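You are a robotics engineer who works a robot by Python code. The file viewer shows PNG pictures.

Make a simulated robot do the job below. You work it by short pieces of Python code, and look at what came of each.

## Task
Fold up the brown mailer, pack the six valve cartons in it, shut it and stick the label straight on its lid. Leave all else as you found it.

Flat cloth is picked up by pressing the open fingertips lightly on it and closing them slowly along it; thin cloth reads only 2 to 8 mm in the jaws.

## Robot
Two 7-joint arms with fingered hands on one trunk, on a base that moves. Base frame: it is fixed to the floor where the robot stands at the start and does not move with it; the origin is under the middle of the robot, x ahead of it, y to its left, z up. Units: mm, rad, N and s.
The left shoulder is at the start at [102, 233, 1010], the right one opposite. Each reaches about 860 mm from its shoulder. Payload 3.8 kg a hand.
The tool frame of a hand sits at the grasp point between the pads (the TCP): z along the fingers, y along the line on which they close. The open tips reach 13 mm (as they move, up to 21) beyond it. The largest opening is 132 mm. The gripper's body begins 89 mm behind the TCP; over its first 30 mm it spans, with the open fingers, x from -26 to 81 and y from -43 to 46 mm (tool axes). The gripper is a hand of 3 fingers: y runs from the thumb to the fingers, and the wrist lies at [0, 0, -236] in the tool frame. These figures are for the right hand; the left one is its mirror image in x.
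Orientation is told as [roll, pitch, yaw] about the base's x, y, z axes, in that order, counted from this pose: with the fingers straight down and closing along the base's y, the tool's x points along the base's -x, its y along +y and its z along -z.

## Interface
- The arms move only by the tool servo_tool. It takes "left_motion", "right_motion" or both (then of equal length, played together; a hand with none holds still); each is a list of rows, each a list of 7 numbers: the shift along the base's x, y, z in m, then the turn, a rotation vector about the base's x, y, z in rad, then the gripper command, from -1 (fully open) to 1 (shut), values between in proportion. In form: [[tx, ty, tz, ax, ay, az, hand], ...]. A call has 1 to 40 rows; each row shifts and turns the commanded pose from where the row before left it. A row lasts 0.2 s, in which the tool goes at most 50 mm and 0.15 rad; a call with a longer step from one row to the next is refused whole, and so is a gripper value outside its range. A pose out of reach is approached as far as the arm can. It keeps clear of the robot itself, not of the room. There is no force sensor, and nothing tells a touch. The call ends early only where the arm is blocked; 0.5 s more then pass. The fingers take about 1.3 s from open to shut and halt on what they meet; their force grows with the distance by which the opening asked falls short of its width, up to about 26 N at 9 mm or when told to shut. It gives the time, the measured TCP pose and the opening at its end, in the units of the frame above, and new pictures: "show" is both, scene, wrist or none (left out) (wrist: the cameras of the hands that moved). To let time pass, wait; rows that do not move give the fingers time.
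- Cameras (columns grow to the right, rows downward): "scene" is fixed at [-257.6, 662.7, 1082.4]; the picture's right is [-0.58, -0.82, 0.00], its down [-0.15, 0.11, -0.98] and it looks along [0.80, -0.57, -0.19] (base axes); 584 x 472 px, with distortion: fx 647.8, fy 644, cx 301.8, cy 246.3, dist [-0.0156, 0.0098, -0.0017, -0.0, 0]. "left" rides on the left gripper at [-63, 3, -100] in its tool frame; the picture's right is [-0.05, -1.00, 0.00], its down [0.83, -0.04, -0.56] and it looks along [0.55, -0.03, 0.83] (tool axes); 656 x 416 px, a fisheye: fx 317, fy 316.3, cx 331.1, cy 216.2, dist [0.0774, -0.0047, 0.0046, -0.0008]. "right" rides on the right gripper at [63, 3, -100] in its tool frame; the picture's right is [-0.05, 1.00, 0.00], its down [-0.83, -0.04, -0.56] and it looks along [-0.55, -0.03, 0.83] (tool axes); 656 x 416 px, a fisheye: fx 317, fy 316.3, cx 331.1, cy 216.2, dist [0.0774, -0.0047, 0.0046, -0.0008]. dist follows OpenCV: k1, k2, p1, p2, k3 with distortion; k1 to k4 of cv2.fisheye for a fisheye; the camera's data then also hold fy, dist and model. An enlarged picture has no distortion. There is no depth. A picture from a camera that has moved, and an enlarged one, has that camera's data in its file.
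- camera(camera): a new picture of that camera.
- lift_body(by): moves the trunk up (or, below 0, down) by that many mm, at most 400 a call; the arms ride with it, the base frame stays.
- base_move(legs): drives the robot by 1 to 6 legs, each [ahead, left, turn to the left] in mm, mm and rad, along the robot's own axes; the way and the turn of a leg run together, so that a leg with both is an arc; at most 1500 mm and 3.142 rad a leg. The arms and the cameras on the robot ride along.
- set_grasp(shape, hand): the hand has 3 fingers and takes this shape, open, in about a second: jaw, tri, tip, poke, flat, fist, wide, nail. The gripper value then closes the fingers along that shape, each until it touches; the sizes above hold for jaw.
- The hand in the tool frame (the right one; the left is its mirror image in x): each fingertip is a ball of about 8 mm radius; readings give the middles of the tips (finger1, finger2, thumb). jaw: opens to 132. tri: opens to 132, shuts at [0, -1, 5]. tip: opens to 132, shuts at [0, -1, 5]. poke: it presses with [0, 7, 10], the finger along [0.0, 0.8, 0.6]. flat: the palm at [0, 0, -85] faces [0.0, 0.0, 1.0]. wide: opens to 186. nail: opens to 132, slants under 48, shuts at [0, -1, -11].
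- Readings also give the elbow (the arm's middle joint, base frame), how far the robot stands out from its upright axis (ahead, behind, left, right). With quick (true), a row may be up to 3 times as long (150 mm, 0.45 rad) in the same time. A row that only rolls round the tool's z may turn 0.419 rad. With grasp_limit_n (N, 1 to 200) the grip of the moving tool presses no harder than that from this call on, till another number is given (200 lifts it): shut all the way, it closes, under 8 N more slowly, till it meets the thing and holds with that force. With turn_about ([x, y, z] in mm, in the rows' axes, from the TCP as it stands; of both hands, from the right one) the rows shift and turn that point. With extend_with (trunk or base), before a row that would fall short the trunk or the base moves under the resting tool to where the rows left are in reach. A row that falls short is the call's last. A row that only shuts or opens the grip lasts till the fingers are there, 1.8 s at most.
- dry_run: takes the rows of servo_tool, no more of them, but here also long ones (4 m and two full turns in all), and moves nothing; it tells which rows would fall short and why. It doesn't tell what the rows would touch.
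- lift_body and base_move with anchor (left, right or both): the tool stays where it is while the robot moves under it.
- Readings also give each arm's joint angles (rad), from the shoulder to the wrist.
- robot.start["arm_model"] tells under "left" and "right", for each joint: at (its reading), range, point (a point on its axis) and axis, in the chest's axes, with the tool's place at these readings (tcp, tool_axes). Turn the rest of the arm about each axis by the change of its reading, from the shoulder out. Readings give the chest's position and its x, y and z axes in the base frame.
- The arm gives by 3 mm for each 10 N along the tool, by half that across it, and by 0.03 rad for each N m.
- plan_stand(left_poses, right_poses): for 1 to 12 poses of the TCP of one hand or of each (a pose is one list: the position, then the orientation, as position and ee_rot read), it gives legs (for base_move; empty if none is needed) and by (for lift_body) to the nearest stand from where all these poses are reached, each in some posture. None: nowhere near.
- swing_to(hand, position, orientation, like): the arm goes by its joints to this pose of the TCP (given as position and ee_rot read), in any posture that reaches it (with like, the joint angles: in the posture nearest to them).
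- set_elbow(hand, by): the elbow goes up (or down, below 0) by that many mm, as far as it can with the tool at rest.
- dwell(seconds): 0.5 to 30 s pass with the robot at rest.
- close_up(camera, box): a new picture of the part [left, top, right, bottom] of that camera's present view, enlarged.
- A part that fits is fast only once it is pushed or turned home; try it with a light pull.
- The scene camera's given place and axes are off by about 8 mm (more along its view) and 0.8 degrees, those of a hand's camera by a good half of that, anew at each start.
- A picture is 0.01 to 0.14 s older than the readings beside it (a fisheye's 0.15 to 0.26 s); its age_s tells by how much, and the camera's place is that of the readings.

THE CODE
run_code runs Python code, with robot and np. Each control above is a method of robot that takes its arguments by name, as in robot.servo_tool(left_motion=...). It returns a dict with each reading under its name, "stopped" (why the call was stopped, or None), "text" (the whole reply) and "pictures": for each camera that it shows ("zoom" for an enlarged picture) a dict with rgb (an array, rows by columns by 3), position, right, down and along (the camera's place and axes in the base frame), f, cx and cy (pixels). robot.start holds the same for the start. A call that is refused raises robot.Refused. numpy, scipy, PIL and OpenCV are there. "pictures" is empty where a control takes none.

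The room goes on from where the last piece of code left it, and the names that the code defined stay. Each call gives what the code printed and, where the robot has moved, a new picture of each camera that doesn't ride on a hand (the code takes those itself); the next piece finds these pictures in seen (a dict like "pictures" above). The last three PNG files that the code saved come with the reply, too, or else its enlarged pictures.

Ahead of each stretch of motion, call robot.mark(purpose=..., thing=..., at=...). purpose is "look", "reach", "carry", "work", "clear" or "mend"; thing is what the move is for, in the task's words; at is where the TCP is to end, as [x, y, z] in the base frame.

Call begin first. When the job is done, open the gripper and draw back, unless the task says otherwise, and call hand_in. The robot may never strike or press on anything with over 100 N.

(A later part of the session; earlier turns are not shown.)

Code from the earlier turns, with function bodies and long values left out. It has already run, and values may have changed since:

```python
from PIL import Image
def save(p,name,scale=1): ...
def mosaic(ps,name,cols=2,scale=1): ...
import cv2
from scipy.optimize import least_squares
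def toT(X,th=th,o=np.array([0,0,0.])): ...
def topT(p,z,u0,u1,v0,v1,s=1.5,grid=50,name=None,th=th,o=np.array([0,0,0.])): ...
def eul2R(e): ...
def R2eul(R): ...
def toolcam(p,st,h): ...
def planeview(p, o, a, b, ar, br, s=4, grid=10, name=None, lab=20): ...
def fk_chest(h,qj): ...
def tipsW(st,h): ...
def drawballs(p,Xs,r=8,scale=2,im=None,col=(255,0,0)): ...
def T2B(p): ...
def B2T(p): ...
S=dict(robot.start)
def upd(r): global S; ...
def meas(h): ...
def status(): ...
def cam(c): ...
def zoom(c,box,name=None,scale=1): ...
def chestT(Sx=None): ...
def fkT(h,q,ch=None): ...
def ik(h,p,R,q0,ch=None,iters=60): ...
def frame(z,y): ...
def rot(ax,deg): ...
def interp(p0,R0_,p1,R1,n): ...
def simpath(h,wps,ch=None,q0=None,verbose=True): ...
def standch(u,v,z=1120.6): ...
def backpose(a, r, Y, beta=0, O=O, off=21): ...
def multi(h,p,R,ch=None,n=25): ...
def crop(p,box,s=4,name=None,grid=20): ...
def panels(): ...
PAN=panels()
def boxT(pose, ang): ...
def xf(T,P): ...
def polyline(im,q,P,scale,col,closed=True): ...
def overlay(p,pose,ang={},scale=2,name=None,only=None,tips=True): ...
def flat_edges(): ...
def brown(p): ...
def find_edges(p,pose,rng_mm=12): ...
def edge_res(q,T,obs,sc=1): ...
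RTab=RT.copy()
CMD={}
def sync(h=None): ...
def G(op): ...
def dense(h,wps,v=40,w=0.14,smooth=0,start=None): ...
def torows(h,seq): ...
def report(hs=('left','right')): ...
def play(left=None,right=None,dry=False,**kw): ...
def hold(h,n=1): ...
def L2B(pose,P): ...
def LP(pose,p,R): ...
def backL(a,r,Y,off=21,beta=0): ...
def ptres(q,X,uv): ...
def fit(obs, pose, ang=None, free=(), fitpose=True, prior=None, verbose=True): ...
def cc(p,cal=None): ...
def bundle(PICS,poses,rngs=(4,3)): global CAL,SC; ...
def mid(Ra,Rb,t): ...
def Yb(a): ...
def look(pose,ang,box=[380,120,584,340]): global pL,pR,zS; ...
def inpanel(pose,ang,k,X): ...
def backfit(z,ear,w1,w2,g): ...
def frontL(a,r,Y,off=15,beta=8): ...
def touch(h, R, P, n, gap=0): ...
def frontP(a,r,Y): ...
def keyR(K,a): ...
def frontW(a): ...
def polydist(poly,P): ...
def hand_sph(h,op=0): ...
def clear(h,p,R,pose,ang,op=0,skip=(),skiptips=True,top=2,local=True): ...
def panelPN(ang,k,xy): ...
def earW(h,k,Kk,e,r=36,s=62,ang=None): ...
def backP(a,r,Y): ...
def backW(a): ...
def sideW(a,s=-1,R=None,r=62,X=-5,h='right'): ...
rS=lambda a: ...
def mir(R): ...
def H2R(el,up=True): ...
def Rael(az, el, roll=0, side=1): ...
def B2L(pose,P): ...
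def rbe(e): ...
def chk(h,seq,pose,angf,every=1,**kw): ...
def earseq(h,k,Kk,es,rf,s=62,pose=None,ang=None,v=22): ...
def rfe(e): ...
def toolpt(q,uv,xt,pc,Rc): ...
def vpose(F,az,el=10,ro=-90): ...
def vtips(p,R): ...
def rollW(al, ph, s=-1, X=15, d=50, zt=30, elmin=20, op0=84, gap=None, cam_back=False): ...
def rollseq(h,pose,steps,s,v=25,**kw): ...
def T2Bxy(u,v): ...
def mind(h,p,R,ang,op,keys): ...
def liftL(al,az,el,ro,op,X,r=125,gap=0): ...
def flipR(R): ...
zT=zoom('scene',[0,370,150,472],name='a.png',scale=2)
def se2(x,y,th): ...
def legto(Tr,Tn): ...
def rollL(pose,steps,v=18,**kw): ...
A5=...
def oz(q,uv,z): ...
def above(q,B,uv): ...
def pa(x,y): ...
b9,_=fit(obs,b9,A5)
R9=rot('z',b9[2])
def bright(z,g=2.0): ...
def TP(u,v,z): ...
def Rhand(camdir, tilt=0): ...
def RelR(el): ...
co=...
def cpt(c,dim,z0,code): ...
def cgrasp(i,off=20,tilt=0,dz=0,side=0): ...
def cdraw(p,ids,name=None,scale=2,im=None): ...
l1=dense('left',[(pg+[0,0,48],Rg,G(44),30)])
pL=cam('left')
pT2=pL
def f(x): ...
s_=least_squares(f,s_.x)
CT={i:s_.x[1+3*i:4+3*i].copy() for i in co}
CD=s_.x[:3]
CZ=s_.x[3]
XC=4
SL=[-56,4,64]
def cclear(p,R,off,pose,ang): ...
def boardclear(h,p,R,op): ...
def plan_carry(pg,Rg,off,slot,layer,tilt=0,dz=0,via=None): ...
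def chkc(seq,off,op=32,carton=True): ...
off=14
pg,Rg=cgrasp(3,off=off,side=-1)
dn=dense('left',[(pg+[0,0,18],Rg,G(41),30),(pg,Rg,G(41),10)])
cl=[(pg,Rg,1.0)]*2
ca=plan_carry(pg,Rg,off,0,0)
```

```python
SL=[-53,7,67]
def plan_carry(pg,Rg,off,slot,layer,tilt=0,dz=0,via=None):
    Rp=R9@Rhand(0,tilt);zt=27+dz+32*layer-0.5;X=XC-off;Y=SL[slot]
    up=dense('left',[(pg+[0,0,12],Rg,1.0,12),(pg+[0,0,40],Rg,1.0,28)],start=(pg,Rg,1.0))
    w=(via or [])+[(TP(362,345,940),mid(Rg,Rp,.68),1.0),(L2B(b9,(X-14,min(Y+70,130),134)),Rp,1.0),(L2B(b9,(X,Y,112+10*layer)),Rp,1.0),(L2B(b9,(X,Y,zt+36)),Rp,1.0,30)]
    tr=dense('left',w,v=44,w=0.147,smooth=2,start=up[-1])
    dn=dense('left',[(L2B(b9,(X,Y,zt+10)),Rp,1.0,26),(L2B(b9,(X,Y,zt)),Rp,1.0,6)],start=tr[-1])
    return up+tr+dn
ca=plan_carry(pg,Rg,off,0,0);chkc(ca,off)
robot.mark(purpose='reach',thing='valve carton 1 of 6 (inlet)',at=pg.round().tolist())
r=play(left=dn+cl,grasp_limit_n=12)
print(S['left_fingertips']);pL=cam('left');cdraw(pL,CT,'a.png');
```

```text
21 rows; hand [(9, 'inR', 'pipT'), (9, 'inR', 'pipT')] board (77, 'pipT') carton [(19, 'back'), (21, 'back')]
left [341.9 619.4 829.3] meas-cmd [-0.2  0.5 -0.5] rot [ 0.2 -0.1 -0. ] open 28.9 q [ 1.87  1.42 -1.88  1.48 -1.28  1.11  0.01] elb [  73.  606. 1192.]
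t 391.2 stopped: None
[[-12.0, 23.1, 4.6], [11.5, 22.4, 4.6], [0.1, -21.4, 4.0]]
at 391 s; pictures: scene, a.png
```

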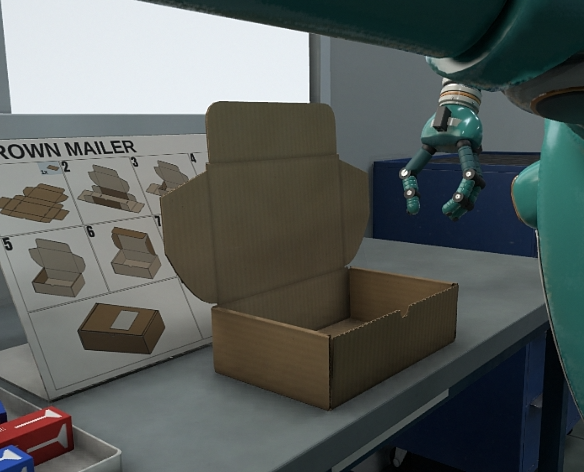

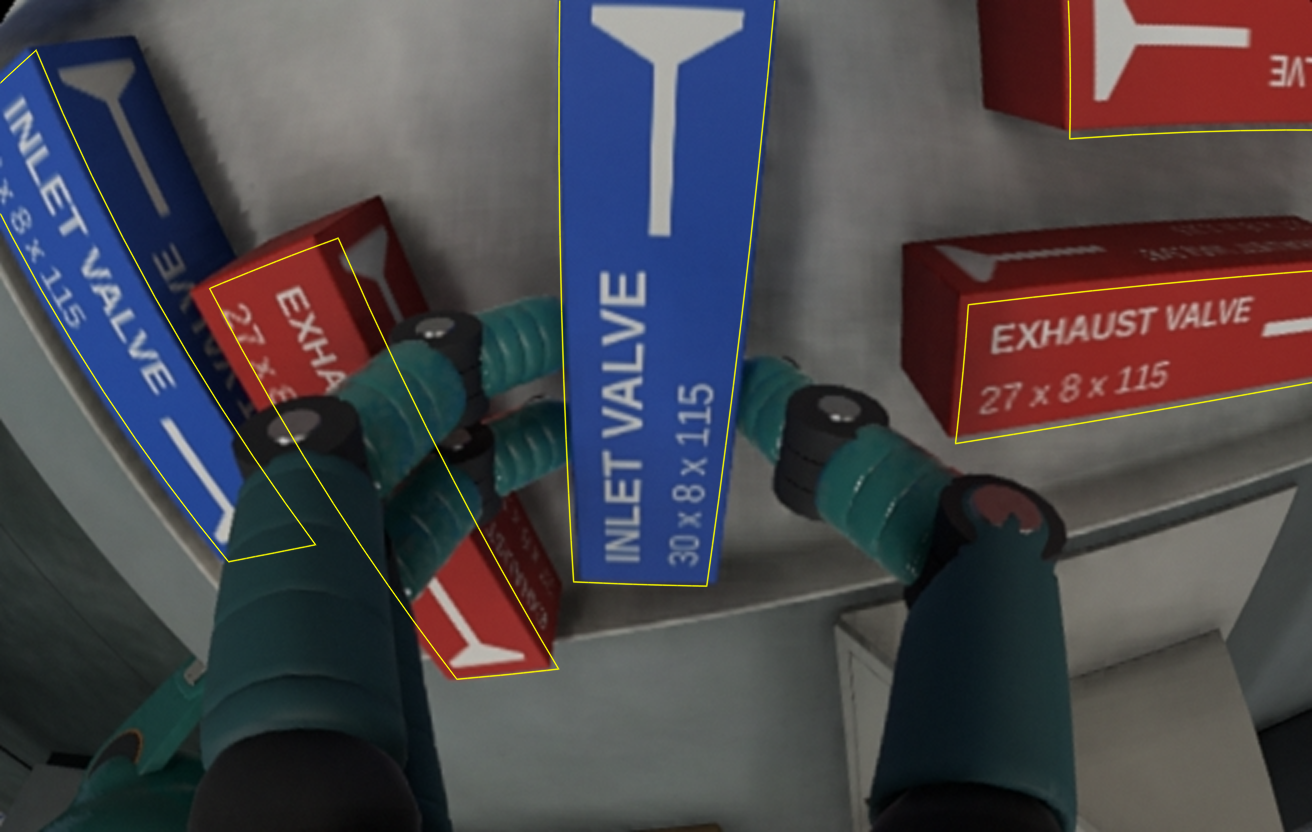

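```python
robot.mark(purpose='carry',thing='valve carton 1 of 6 (inlet)',at=ca[-1][0].round().tolist())
r=play(left=ca)
pL=cam('left');pR=cam('right');mosaic([overlay(pL,b9,A5),overlay(pR,b9,A5)],'a.png',1,0.85)
```

```text
left [339.2 145.2 829.7] meas-cmd [-0.6  0.5 -0.1] rot [ 0.1 -0.  -0. ] open 28.5 q [ 2.09  0.55 -1.74  1.89 -1.49  1.12  0.1 ] elb [ 268.  407. 1194.]
t 395.8 stopped: None
at 396 s; pictures: scene, a.png
```

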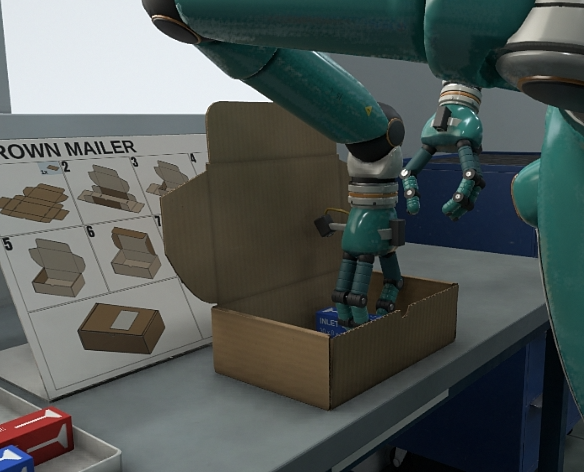

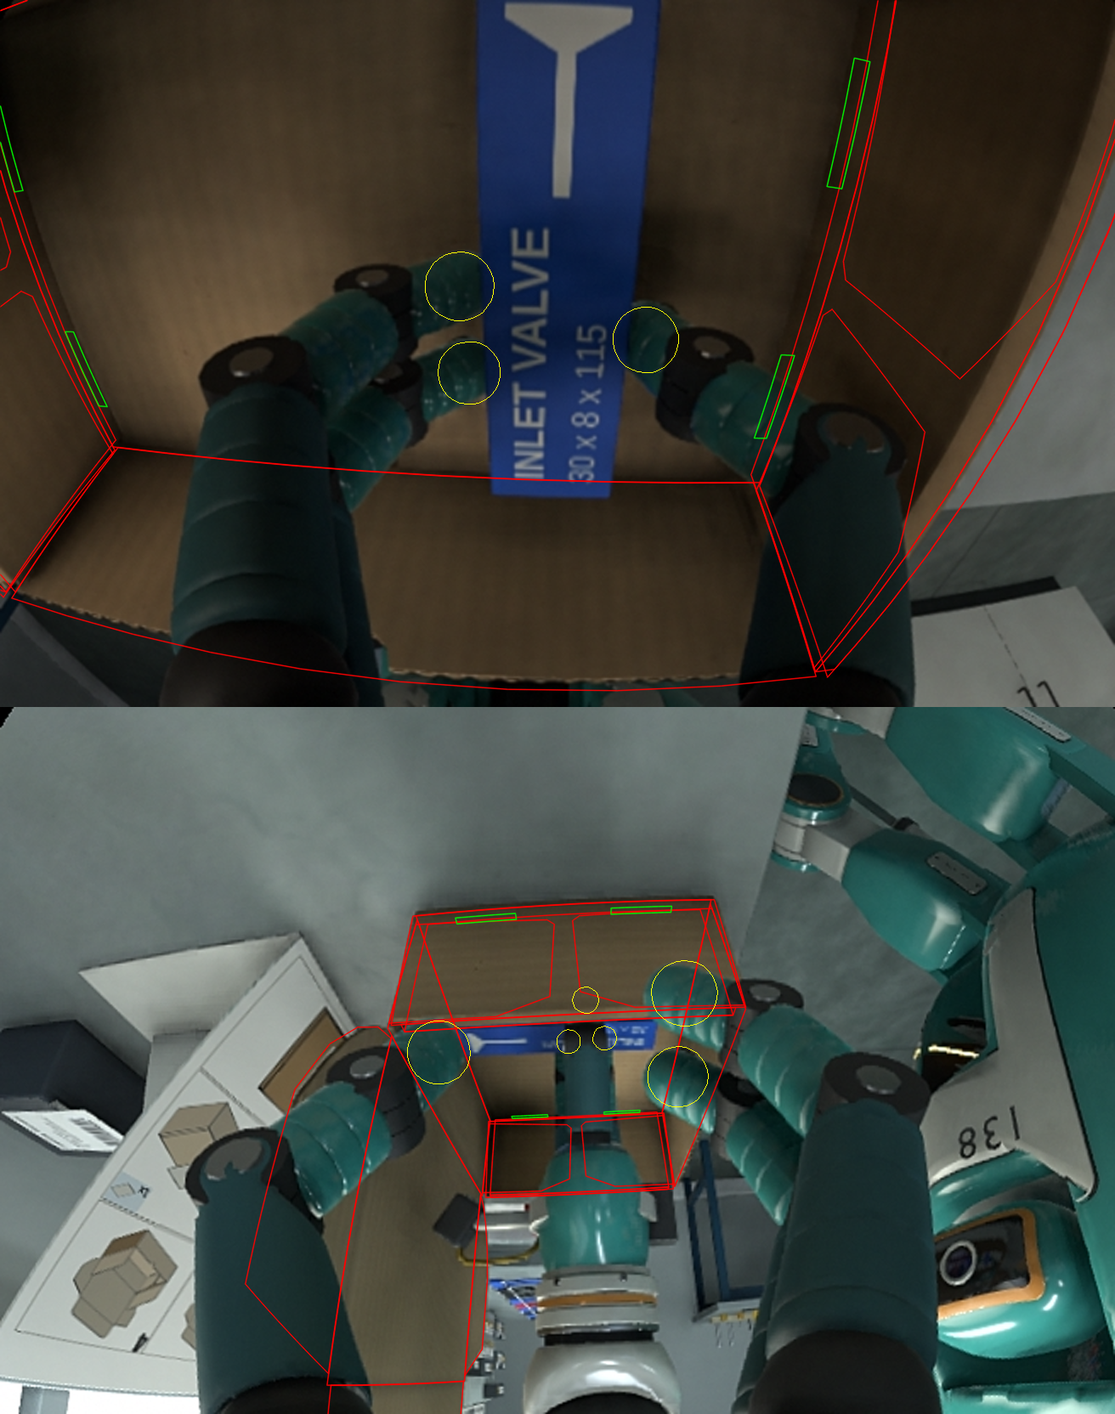

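```python
def plan_fetch(pg,Rg,op,via=None,oprel=39,hpre=34):
    p,R,g=CMD['left'];pc=B2L(b9,p)
    rel=[(p,R,G(oprel))]*2
    up=dense('left',[(p+[0,0,14],R,G(oprel),14),(p+[0,0,44],R,G(oprel),30)],start=rel[-1])
    w=[(L2B(b9,(pc[0]-3,pc[1]+6,max(108,pc[2]+50))),R,G(oprel)),(L2B(b9,(-22,min(pc[1]+80,135),124)),R,G(op)),(TP(365,345,930),mid(R,Rg,.35),G(op))]+(via or [])+[(pg+[0,0,hpre+30],Rg,G(op)),(pg+[0,0,hpre],Rg,G(op),30)]
    tr=dense('left',w,v=46,w=0.147,smooth=2,start=up[-1])
    dn=dense('left',[(pg+[0,0,14],Rg,G(op),22),(pg,Rg,G(op),8)],start=tr[-1])
    return rel+up,tr,dn
def do_fetch(n,name,pg,Rg,op,close=True,**kw):
    a,tr,dn=plan_fetch(pg,Rg,op,**kw);chkc(a+tr+dn,0,carton=False)
    r=play(left=a+tr+dn,dry=True)
    if 'every row' not in r['text']: return
    robot.mark(purpose='reach',thing='valve carton %d of 6 (%s)'%(n,name),at=pg.round().tolist())
    return play(left=a+tr+dn+([(pg,Rg,1.0)]*2 if close else []))
off=30;pg,Rg=cgrasp(2,off=off)
r=do_fetch(2,'exhaust',pg,Rg,44)
print(S['left_fingertips']);pL=cam('left');cdraw(pL,[1,2,4,5,6],'a.png');
```

```text
23 rows; hand [(8, 'inR', 'pipT'), (8, 'inR', 'pipT')] board (89, 'pipT') carton 
23 rows; dry: every row is in reach
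left fingertips at the last pose, as now bent (base frame): [[268.0, 570.0, 825.0], [275.0, 547.0, 825.0], [313.0, 569.0, 826.0]]
left [293.6 563.7 829.1] meas-cmd [ 0.1  1.2 -0.7] rot [-0.   0.2  0.1] open 28.0 q [ 1.94  1.55 -1.94  1.83 -1.41  1.07  0.53] elb [  33.  613. 1205.]
t 402.7 stopped: None
[[-11.8, 22.8, 5.2], [12.5, 22.0, 5.2], [-0.3, -22.1, 3.7]]
at 403 s; pictures: scene, a.png
```

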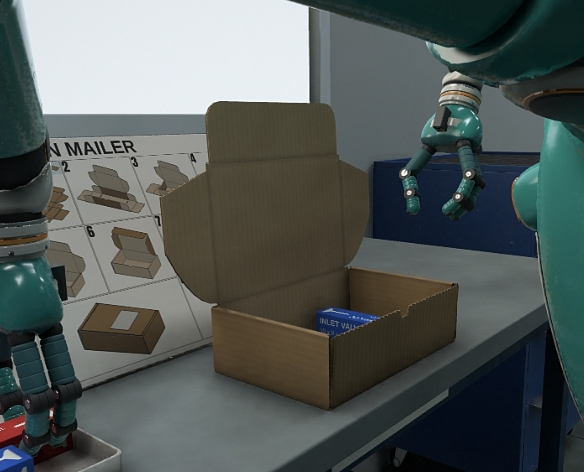

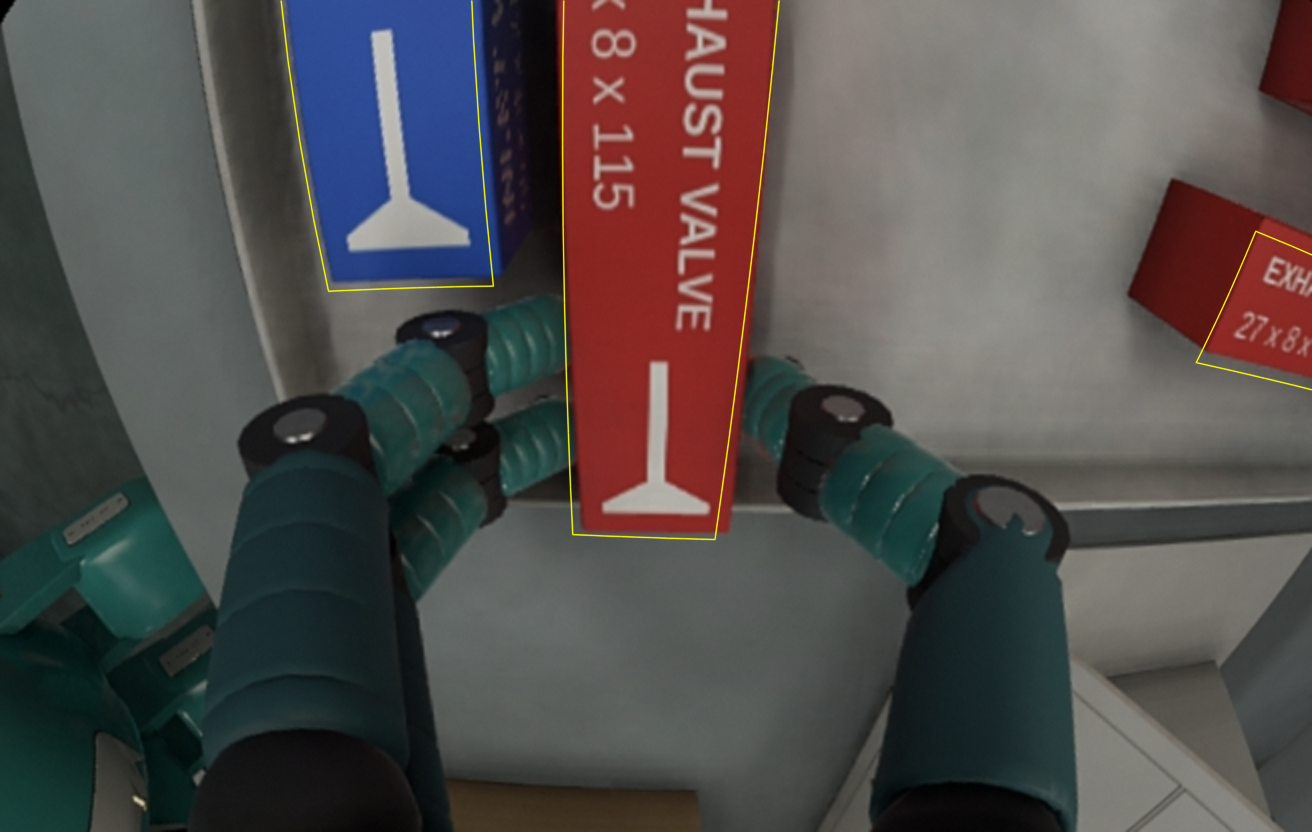

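```python
def do_carry(n,name,pg,Rg,off,slot,layer,**kw):
    ca=plan_carry(pg,Rg,off,slot,layer,**kw);chkc(ca,off)
    r=play(left=ca,dry=True)
    if 'every row' not in r['text']: return
    robot.mark(purpose='carry',thing='valve carton %d of 6 (%s)'%(n,name),at=ca[-1][0].round().tolist())
    r=play(left=ca)
    global pL;pL=cam('left');overlay(pL,b9,A5,name='a.png');return r
r=do_carry(2,'exhaust',pg,Rg,32,1,0)
```

```text
21 rows; hand [(37, 'front', 'dip2'), (38, 'front', 'tip2')] board (94, 'pipT') carton [(19, 'back'), (21, 'back')]
21 rows; dry: every row is in reach
left fingertips at the last pose, as now bent (base frame): [[312.0, 224.0, 825.0], [289.0, 217.0, 825.0], [312.0, 178.0, 826.0]]
left [306.1 197.9 829.7] meas-cmd [-0.7 -0.  -0.1] rot [0.1 0.1 0.2] open 27.7 q [ 2.07  0.73 -1.78  2.09 -1.57  1.1   0.13] elb [ 244.  457. 1203.]
t 407.2 stopped: None
at 407 s; pictures: scene, a.png
```

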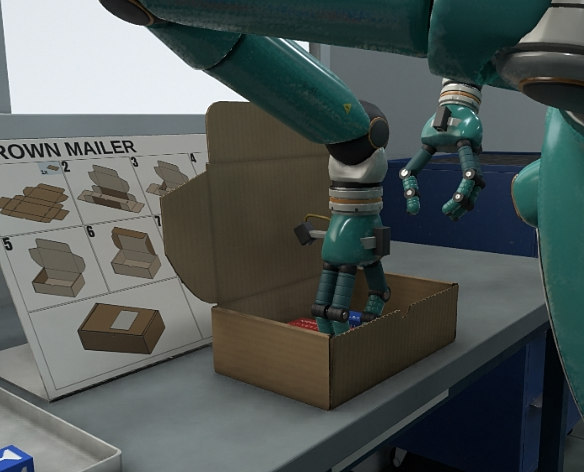

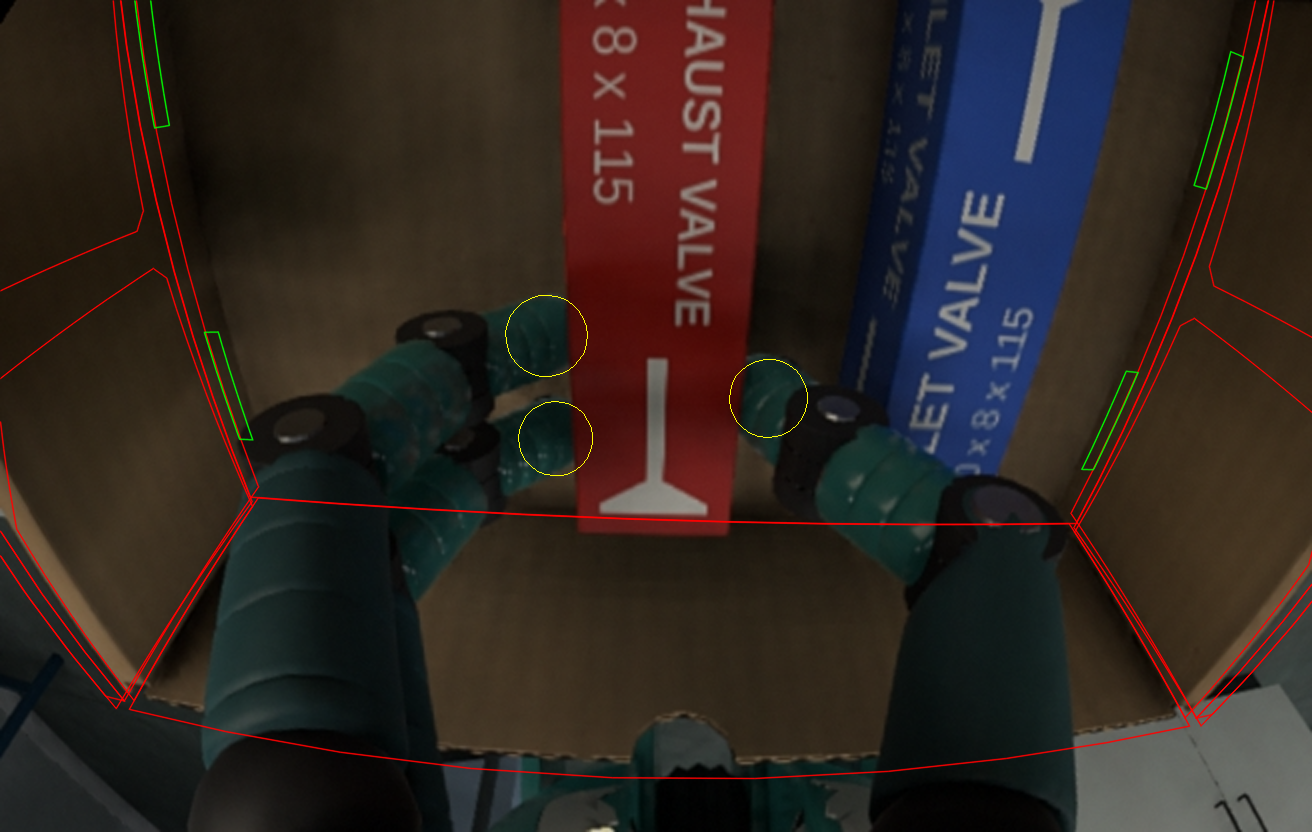

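```python
CT[1][:2]+=[0.4,1.7]
off=18;pg,Rg=cgrasp(1,off=off,side=-1.0,dz=0.5)
r=do_fetch(3,'inlet',pg,Rg,41)
print(S['left_fingertips']);pL=cam('left');cdraw(pL,[1,4,5,6],'a.png');
```

```text
23 rows; hand [(31, 'topL', 'tip1'), (34, 'wL', 'cam')] board (144, 'cam') carton 
23 rows; dry: every row is in reach
left fingertips at the last pose, as now bent (base frame): [[208.0, 627.0, 825.0], [215.0, 604.0, 825.0], [254.0, 628.0, 826.0]]
left [234.  621.1 828.5] meas-cmd [ 0.7  0.7 -1.8] rot [-0.1  0.1 -0.2] open 28.2 q [ 1.92  1.74 -1.98  1.84 -1.4   1.05  0.36] elb [ -28.  616. 1210.]
t 414.3 stopped: None
[[-11.8, 22.8, 5.2], [12.5, 22.0, 5.2], [-0.8, -22.2, 4.0]]
at 414 s; pictures: scene, a.png
```

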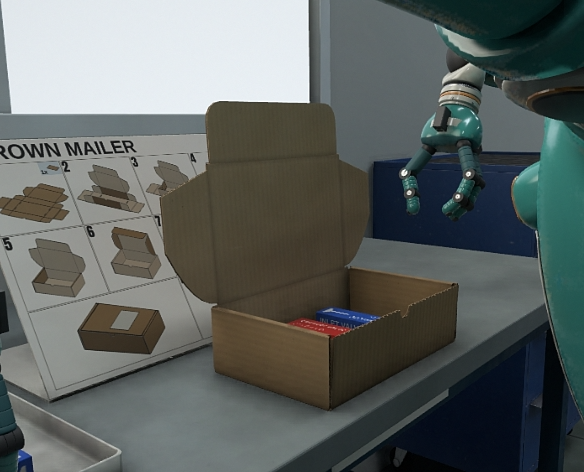

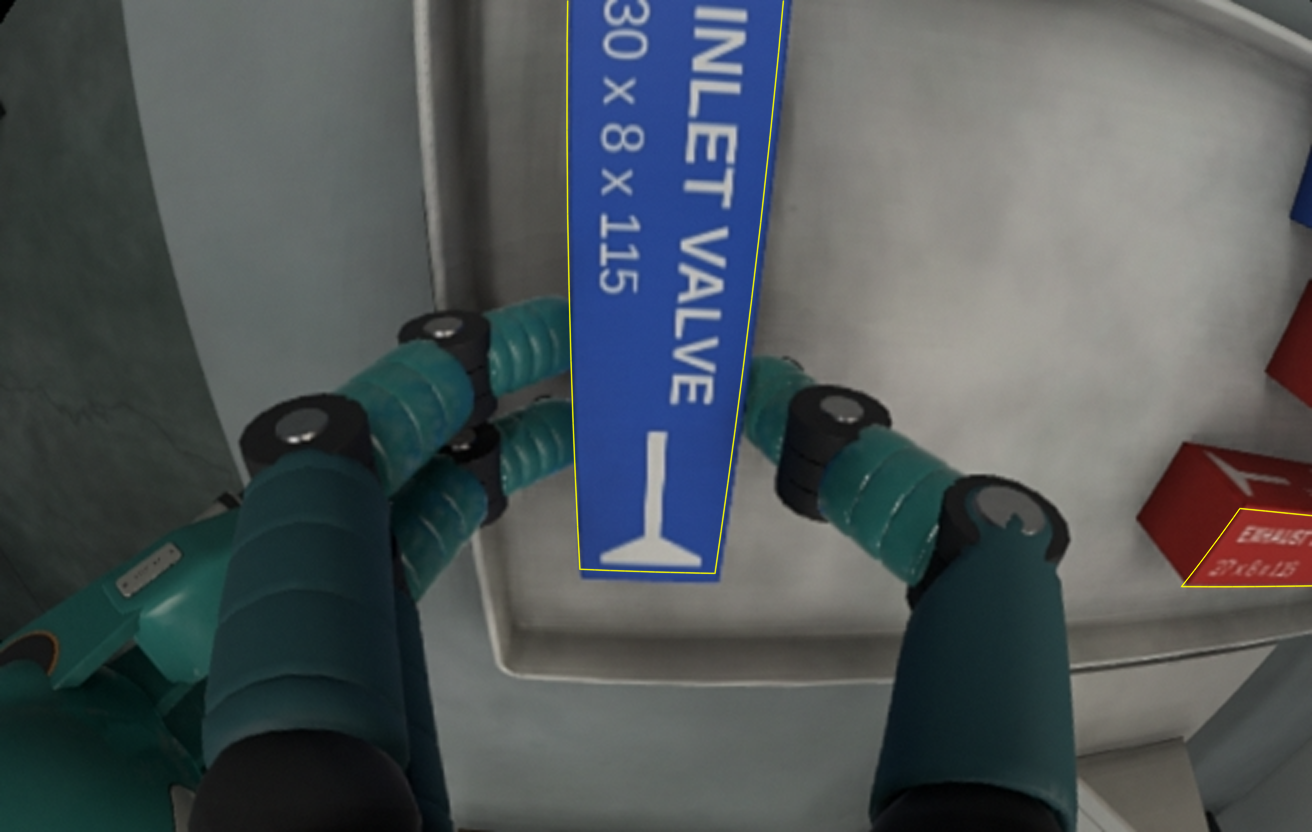

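```python
r=do_carry(3,'inlet',pg,Rg,16,2,0,dz=-0.3)
```

```text
21 rows; hand [(5, 'inL', 'pip2'), (5, 'inL', 'pip2')] board (129, 'cam') carton [(17, 'topL'), (19, 'back')]
21 rows; dry: every row is in reach
left fingertips at the last pose, as now bent (base frame): [[312.0, 286.0, 824.0], [289.0, 280.0, 824.0], [312.0, 239.0, 825.0]]
left [306.7 260.9 829.7] meas-cmd [-0.   0.9  0.2] rot [ 0.5  0.  -0.1] open 27.9 q [ 2.05  0.91 -1.82  2.14 -1.58  1.09 -0.01] elb [ 208.  502. 1205.]
t 419.0 stopped: None
at 419 s; pictures: scene, a.png
```

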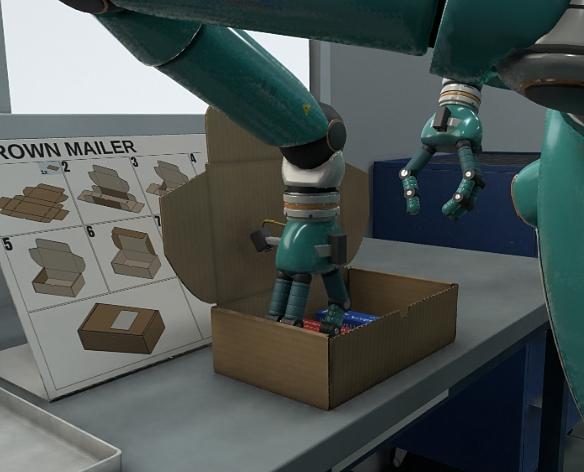

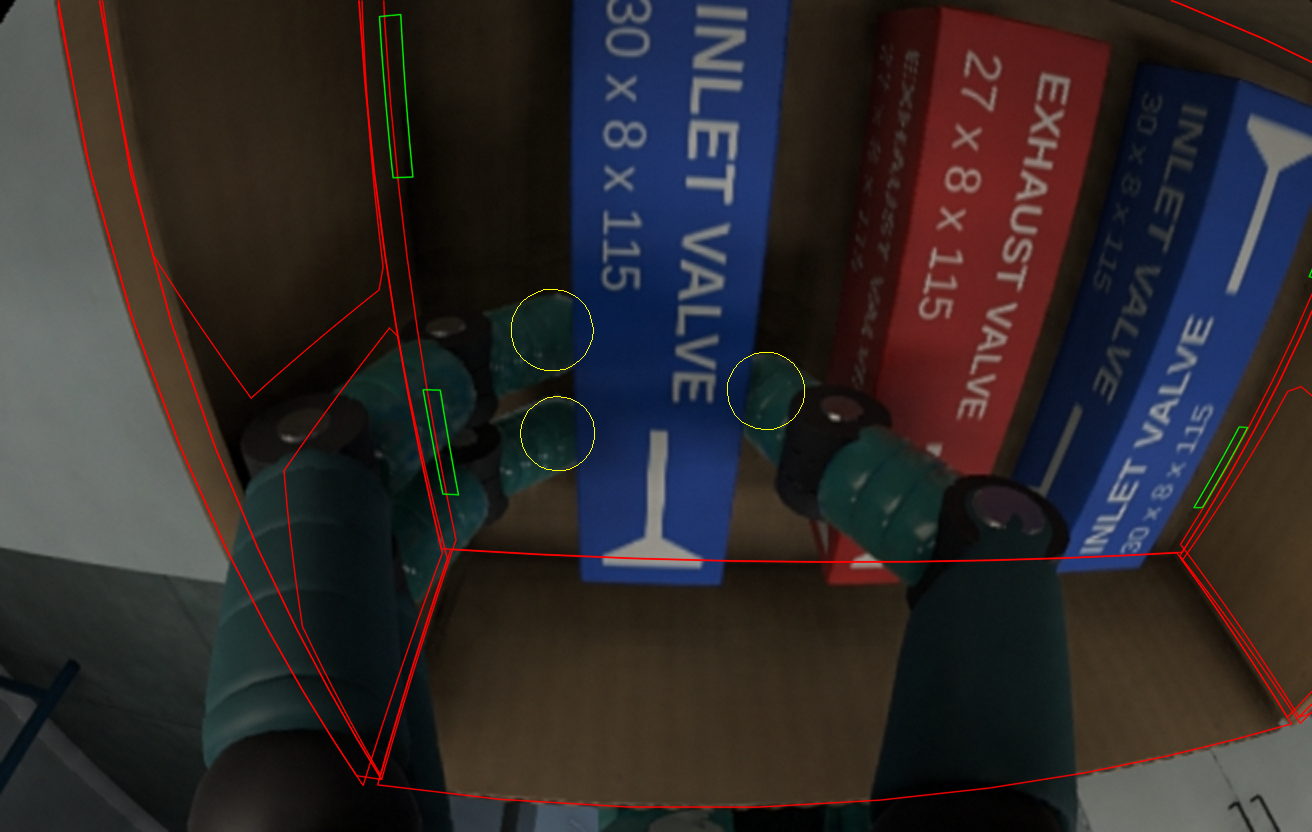

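```python
for i in (4,5,6): CT[i][1]+=1.5
off=20;pg,Rg=cgrasp(4,off=off,tilt=8)
r=do_fetch(4,'exhaust',pg,Rg,45,oprel=37,via=[(TP(455,480,915),Rg,G(45))])
print(S['left_fingertips']);pL=cam('left');cdraw(pL,[4,5,6],'a.png');
```

```text
22 rows; hand [(4, 'inL', 'pip2'), (4, 'inL', 'pip2')] board (39, 'pipT') carton 
22 rows; dry: every row is in reach
left fingertips at the last pose, as now bent (base frame): [[451.0, 662.0, 827.0], [428.0, 657.0, 823.0], [448.0, 616.0, 826.0]]
left [444.1 638.4 829. ] meas-cmd [ 0.5  1.  -0.8] rot [-0.1 -0.   0.1] open 28.3 q [ 1.83  1.2  -1.8   1.12 -1.22  1.05 -1.47] elb [ 133.  577. 1163.]
t 425.8 stopped: None
[[-12.3, 21.1, 4.8], [12.0, 20.9, 4.6], [-0.8, -22.2, 4.0]]
at 426 s; pictures: scene, a.png
```

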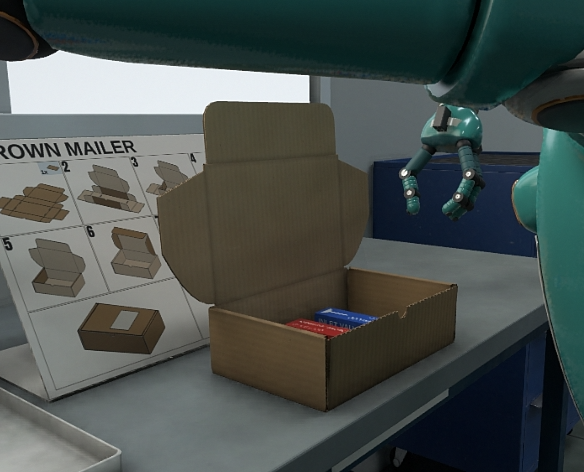

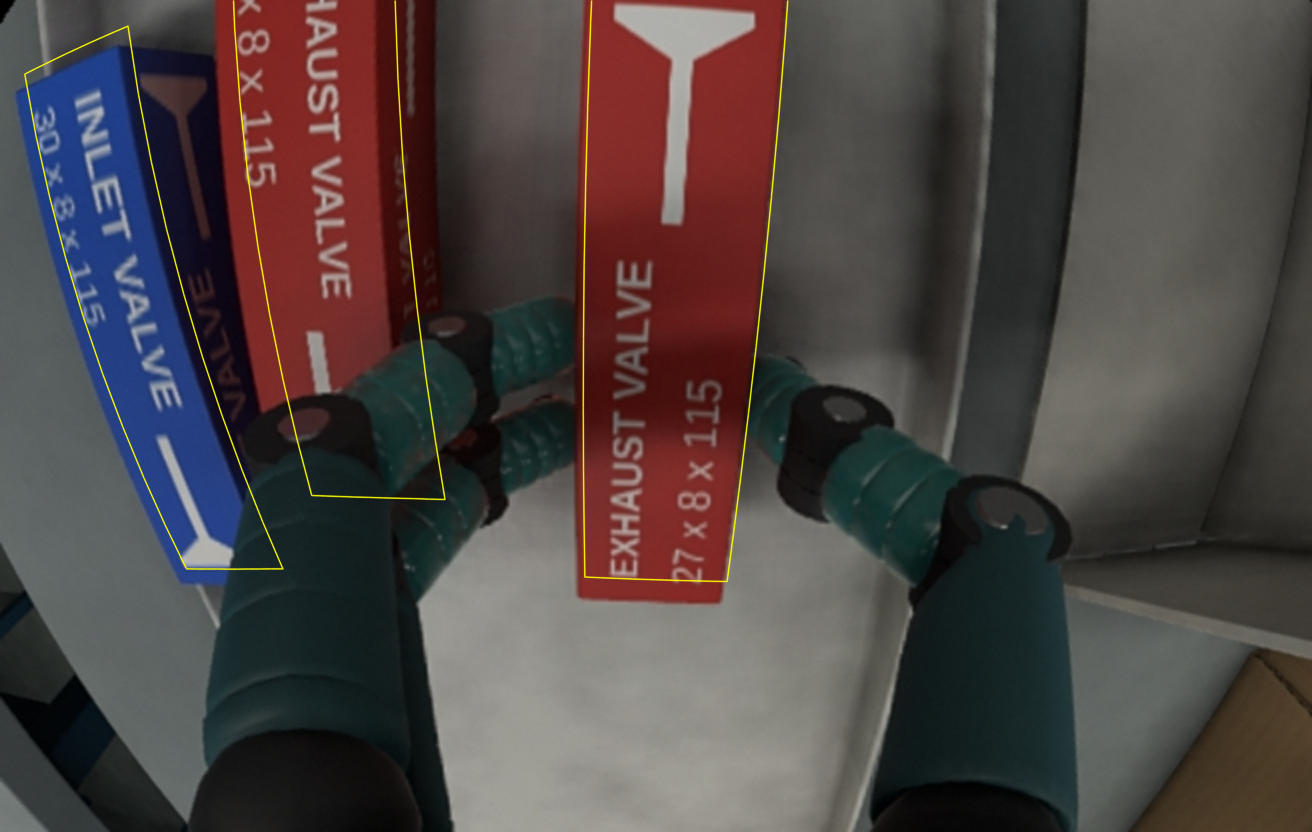

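```python
q=cc(pL);zt_=CZ+CD[2]
def tz(uv): return (oz(q,np.array(uv)/2,zt_)@RTab)[:2].round(1)
print('C6',tz((17,93)),tz((119,46)),tz((180,583)),'C5',tz((215,0)),tz((250,385)),tz((375,0)),tz((393,340)),'C4',tz((578,598)),tz((722,602)))
print('rim',[(oz(q,np.array(uv)/2,823)@RTab)[:2].round(1) for uv in ((42,15),(208,600))])
zS=zoom('scene',[170,190,490,462]);overlay(zS,b9,A5,name='b.png')
pR=cam('right');zR=zoom('right',[215,100,455,320]);overlay(zR,b9,A5,name='a.png',tips=False);
```

```text
C6 [674.8 633.6] [676.2 601.3] [549.9 629.5] C5 [679.  577.1] [604. 585.] [672.2 545.3] [611.2 550. ] C4 [548.6 520. ] [546.  487.1]
rim [array([693.5, 635.5]), array([534.1, 635.2])]
at 426 s; pictures: b.png, a.png
```

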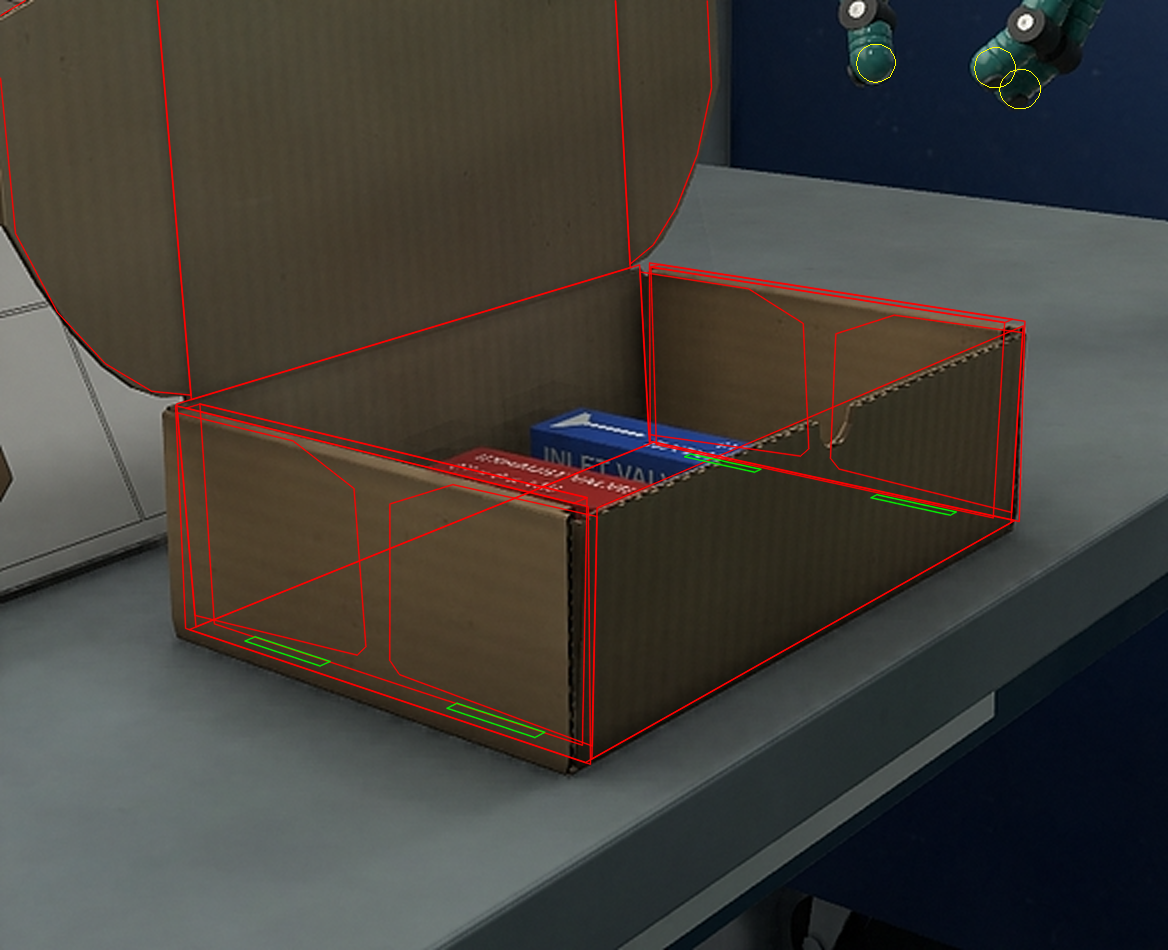

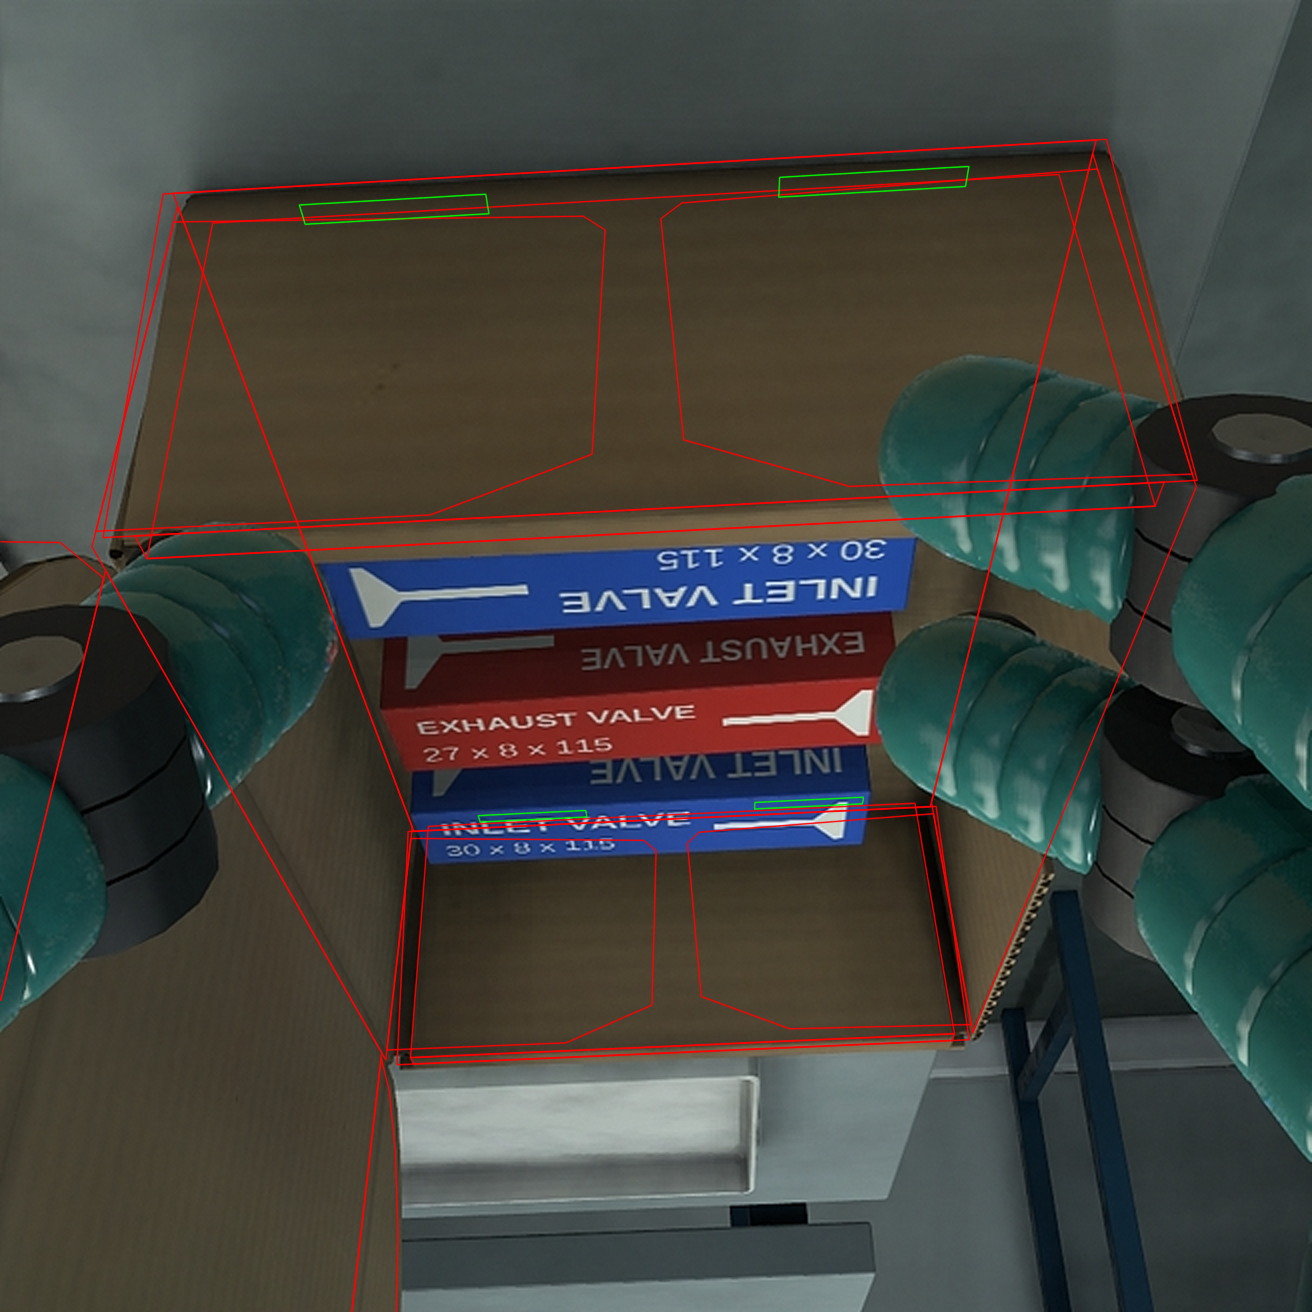

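```python
h2=lambda x,y: np.array([x,y])/2
obs=[(zS,'base',(-84,132.5,-3),h2(572,776)),(zS,'base',(84.3,132.5,-3),h2(176,638)),(zS,'base',(-84,-132.5,-3),h2(1013,533)),(zR,'base',(84.3,-131.5,-2),h2(188,196)),(zR,'base',(-84.3,-131.5,-2),h2(1108,153)),(zR,'base',((-60,-132,75.5),(60,-132,75.5)),h2(600,512),'line')]
b9old=b9.copy();b9,_=fit(obs,b9,A5);R9=rot('z',b9[2]);print(B2L(b9old,b9[[0,1,3]]).round(1))
for nm,uvs in (('near blue',((349,639),(905,608))),('red',((385,708),(878,678),(400,770))),('far blue',((425,815),(870,793),(428,864),(863,843)))):
    print(nm,[B2L(b9,oz(cc(zR),h2(*uv),803.3+32)).round(1).tolist() for uv in uvs])
CT[6]=np.array([613,615.5,1.9]);CT[5]=np.array([633,565,-5.0])
```

```text
pose [334.1 202.1  14.3 803.3] {'front': 88.0, 'back': 86.5, 'feR': 90.0, 'beR': 90.0, 'outR': 90.0, 'topR': 90.0, 'inR': 90.0, 'feL': 90.0, 'beL': 90.0, 'outL': 90.0, 'topL': 90.0, 'inL': 90.0} res [-0.1  0.9 -1.   0.2  1.9 -0.6 -1.4 -0.1  0.4 -0.4  0.7]
[-0.5  3.9  0. ]
near blue [[69.6, -33.9, 32.0], [-53.9, -36.7, 32.0]]
red [[66.7, -3.2, 32.0], [-50.8, -7.3, 32.0], [68.1, 28.3, 32.0]]
far blue [[65.5, 54.3, 32.0], [-54.5, 52.3, 32.0], [69.2, 85.5, 32.0], [-55.4, 83.5, 32.0]]
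at 426 s; pictures: none, as the robot has not moved
```

```python
import inspect
pS=cam('scene');save(pS,'a.png',2)
pL=cam('left');pR=cam('right')
mosaic([overlay(pL,b9,A5),overlay(pR,b9,A5)],'b.png',1,0.85)
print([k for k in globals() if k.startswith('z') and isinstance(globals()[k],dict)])
report()
```

```text
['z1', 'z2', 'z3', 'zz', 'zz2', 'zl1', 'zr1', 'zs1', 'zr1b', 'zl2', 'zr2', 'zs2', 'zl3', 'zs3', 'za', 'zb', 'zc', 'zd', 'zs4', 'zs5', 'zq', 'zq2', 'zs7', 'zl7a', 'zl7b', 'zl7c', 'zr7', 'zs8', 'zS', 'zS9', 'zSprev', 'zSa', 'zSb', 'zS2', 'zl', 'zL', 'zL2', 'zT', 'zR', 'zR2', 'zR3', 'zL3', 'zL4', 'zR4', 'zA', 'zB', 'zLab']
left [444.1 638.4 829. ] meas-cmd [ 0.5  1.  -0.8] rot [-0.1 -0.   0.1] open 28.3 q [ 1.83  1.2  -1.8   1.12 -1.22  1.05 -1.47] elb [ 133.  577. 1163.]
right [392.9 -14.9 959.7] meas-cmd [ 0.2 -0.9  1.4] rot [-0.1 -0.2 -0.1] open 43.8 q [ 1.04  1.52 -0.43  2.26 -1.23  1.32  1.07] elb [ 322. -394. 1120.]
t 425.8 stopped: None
at 426 s; pictures: a.png, b.png
```

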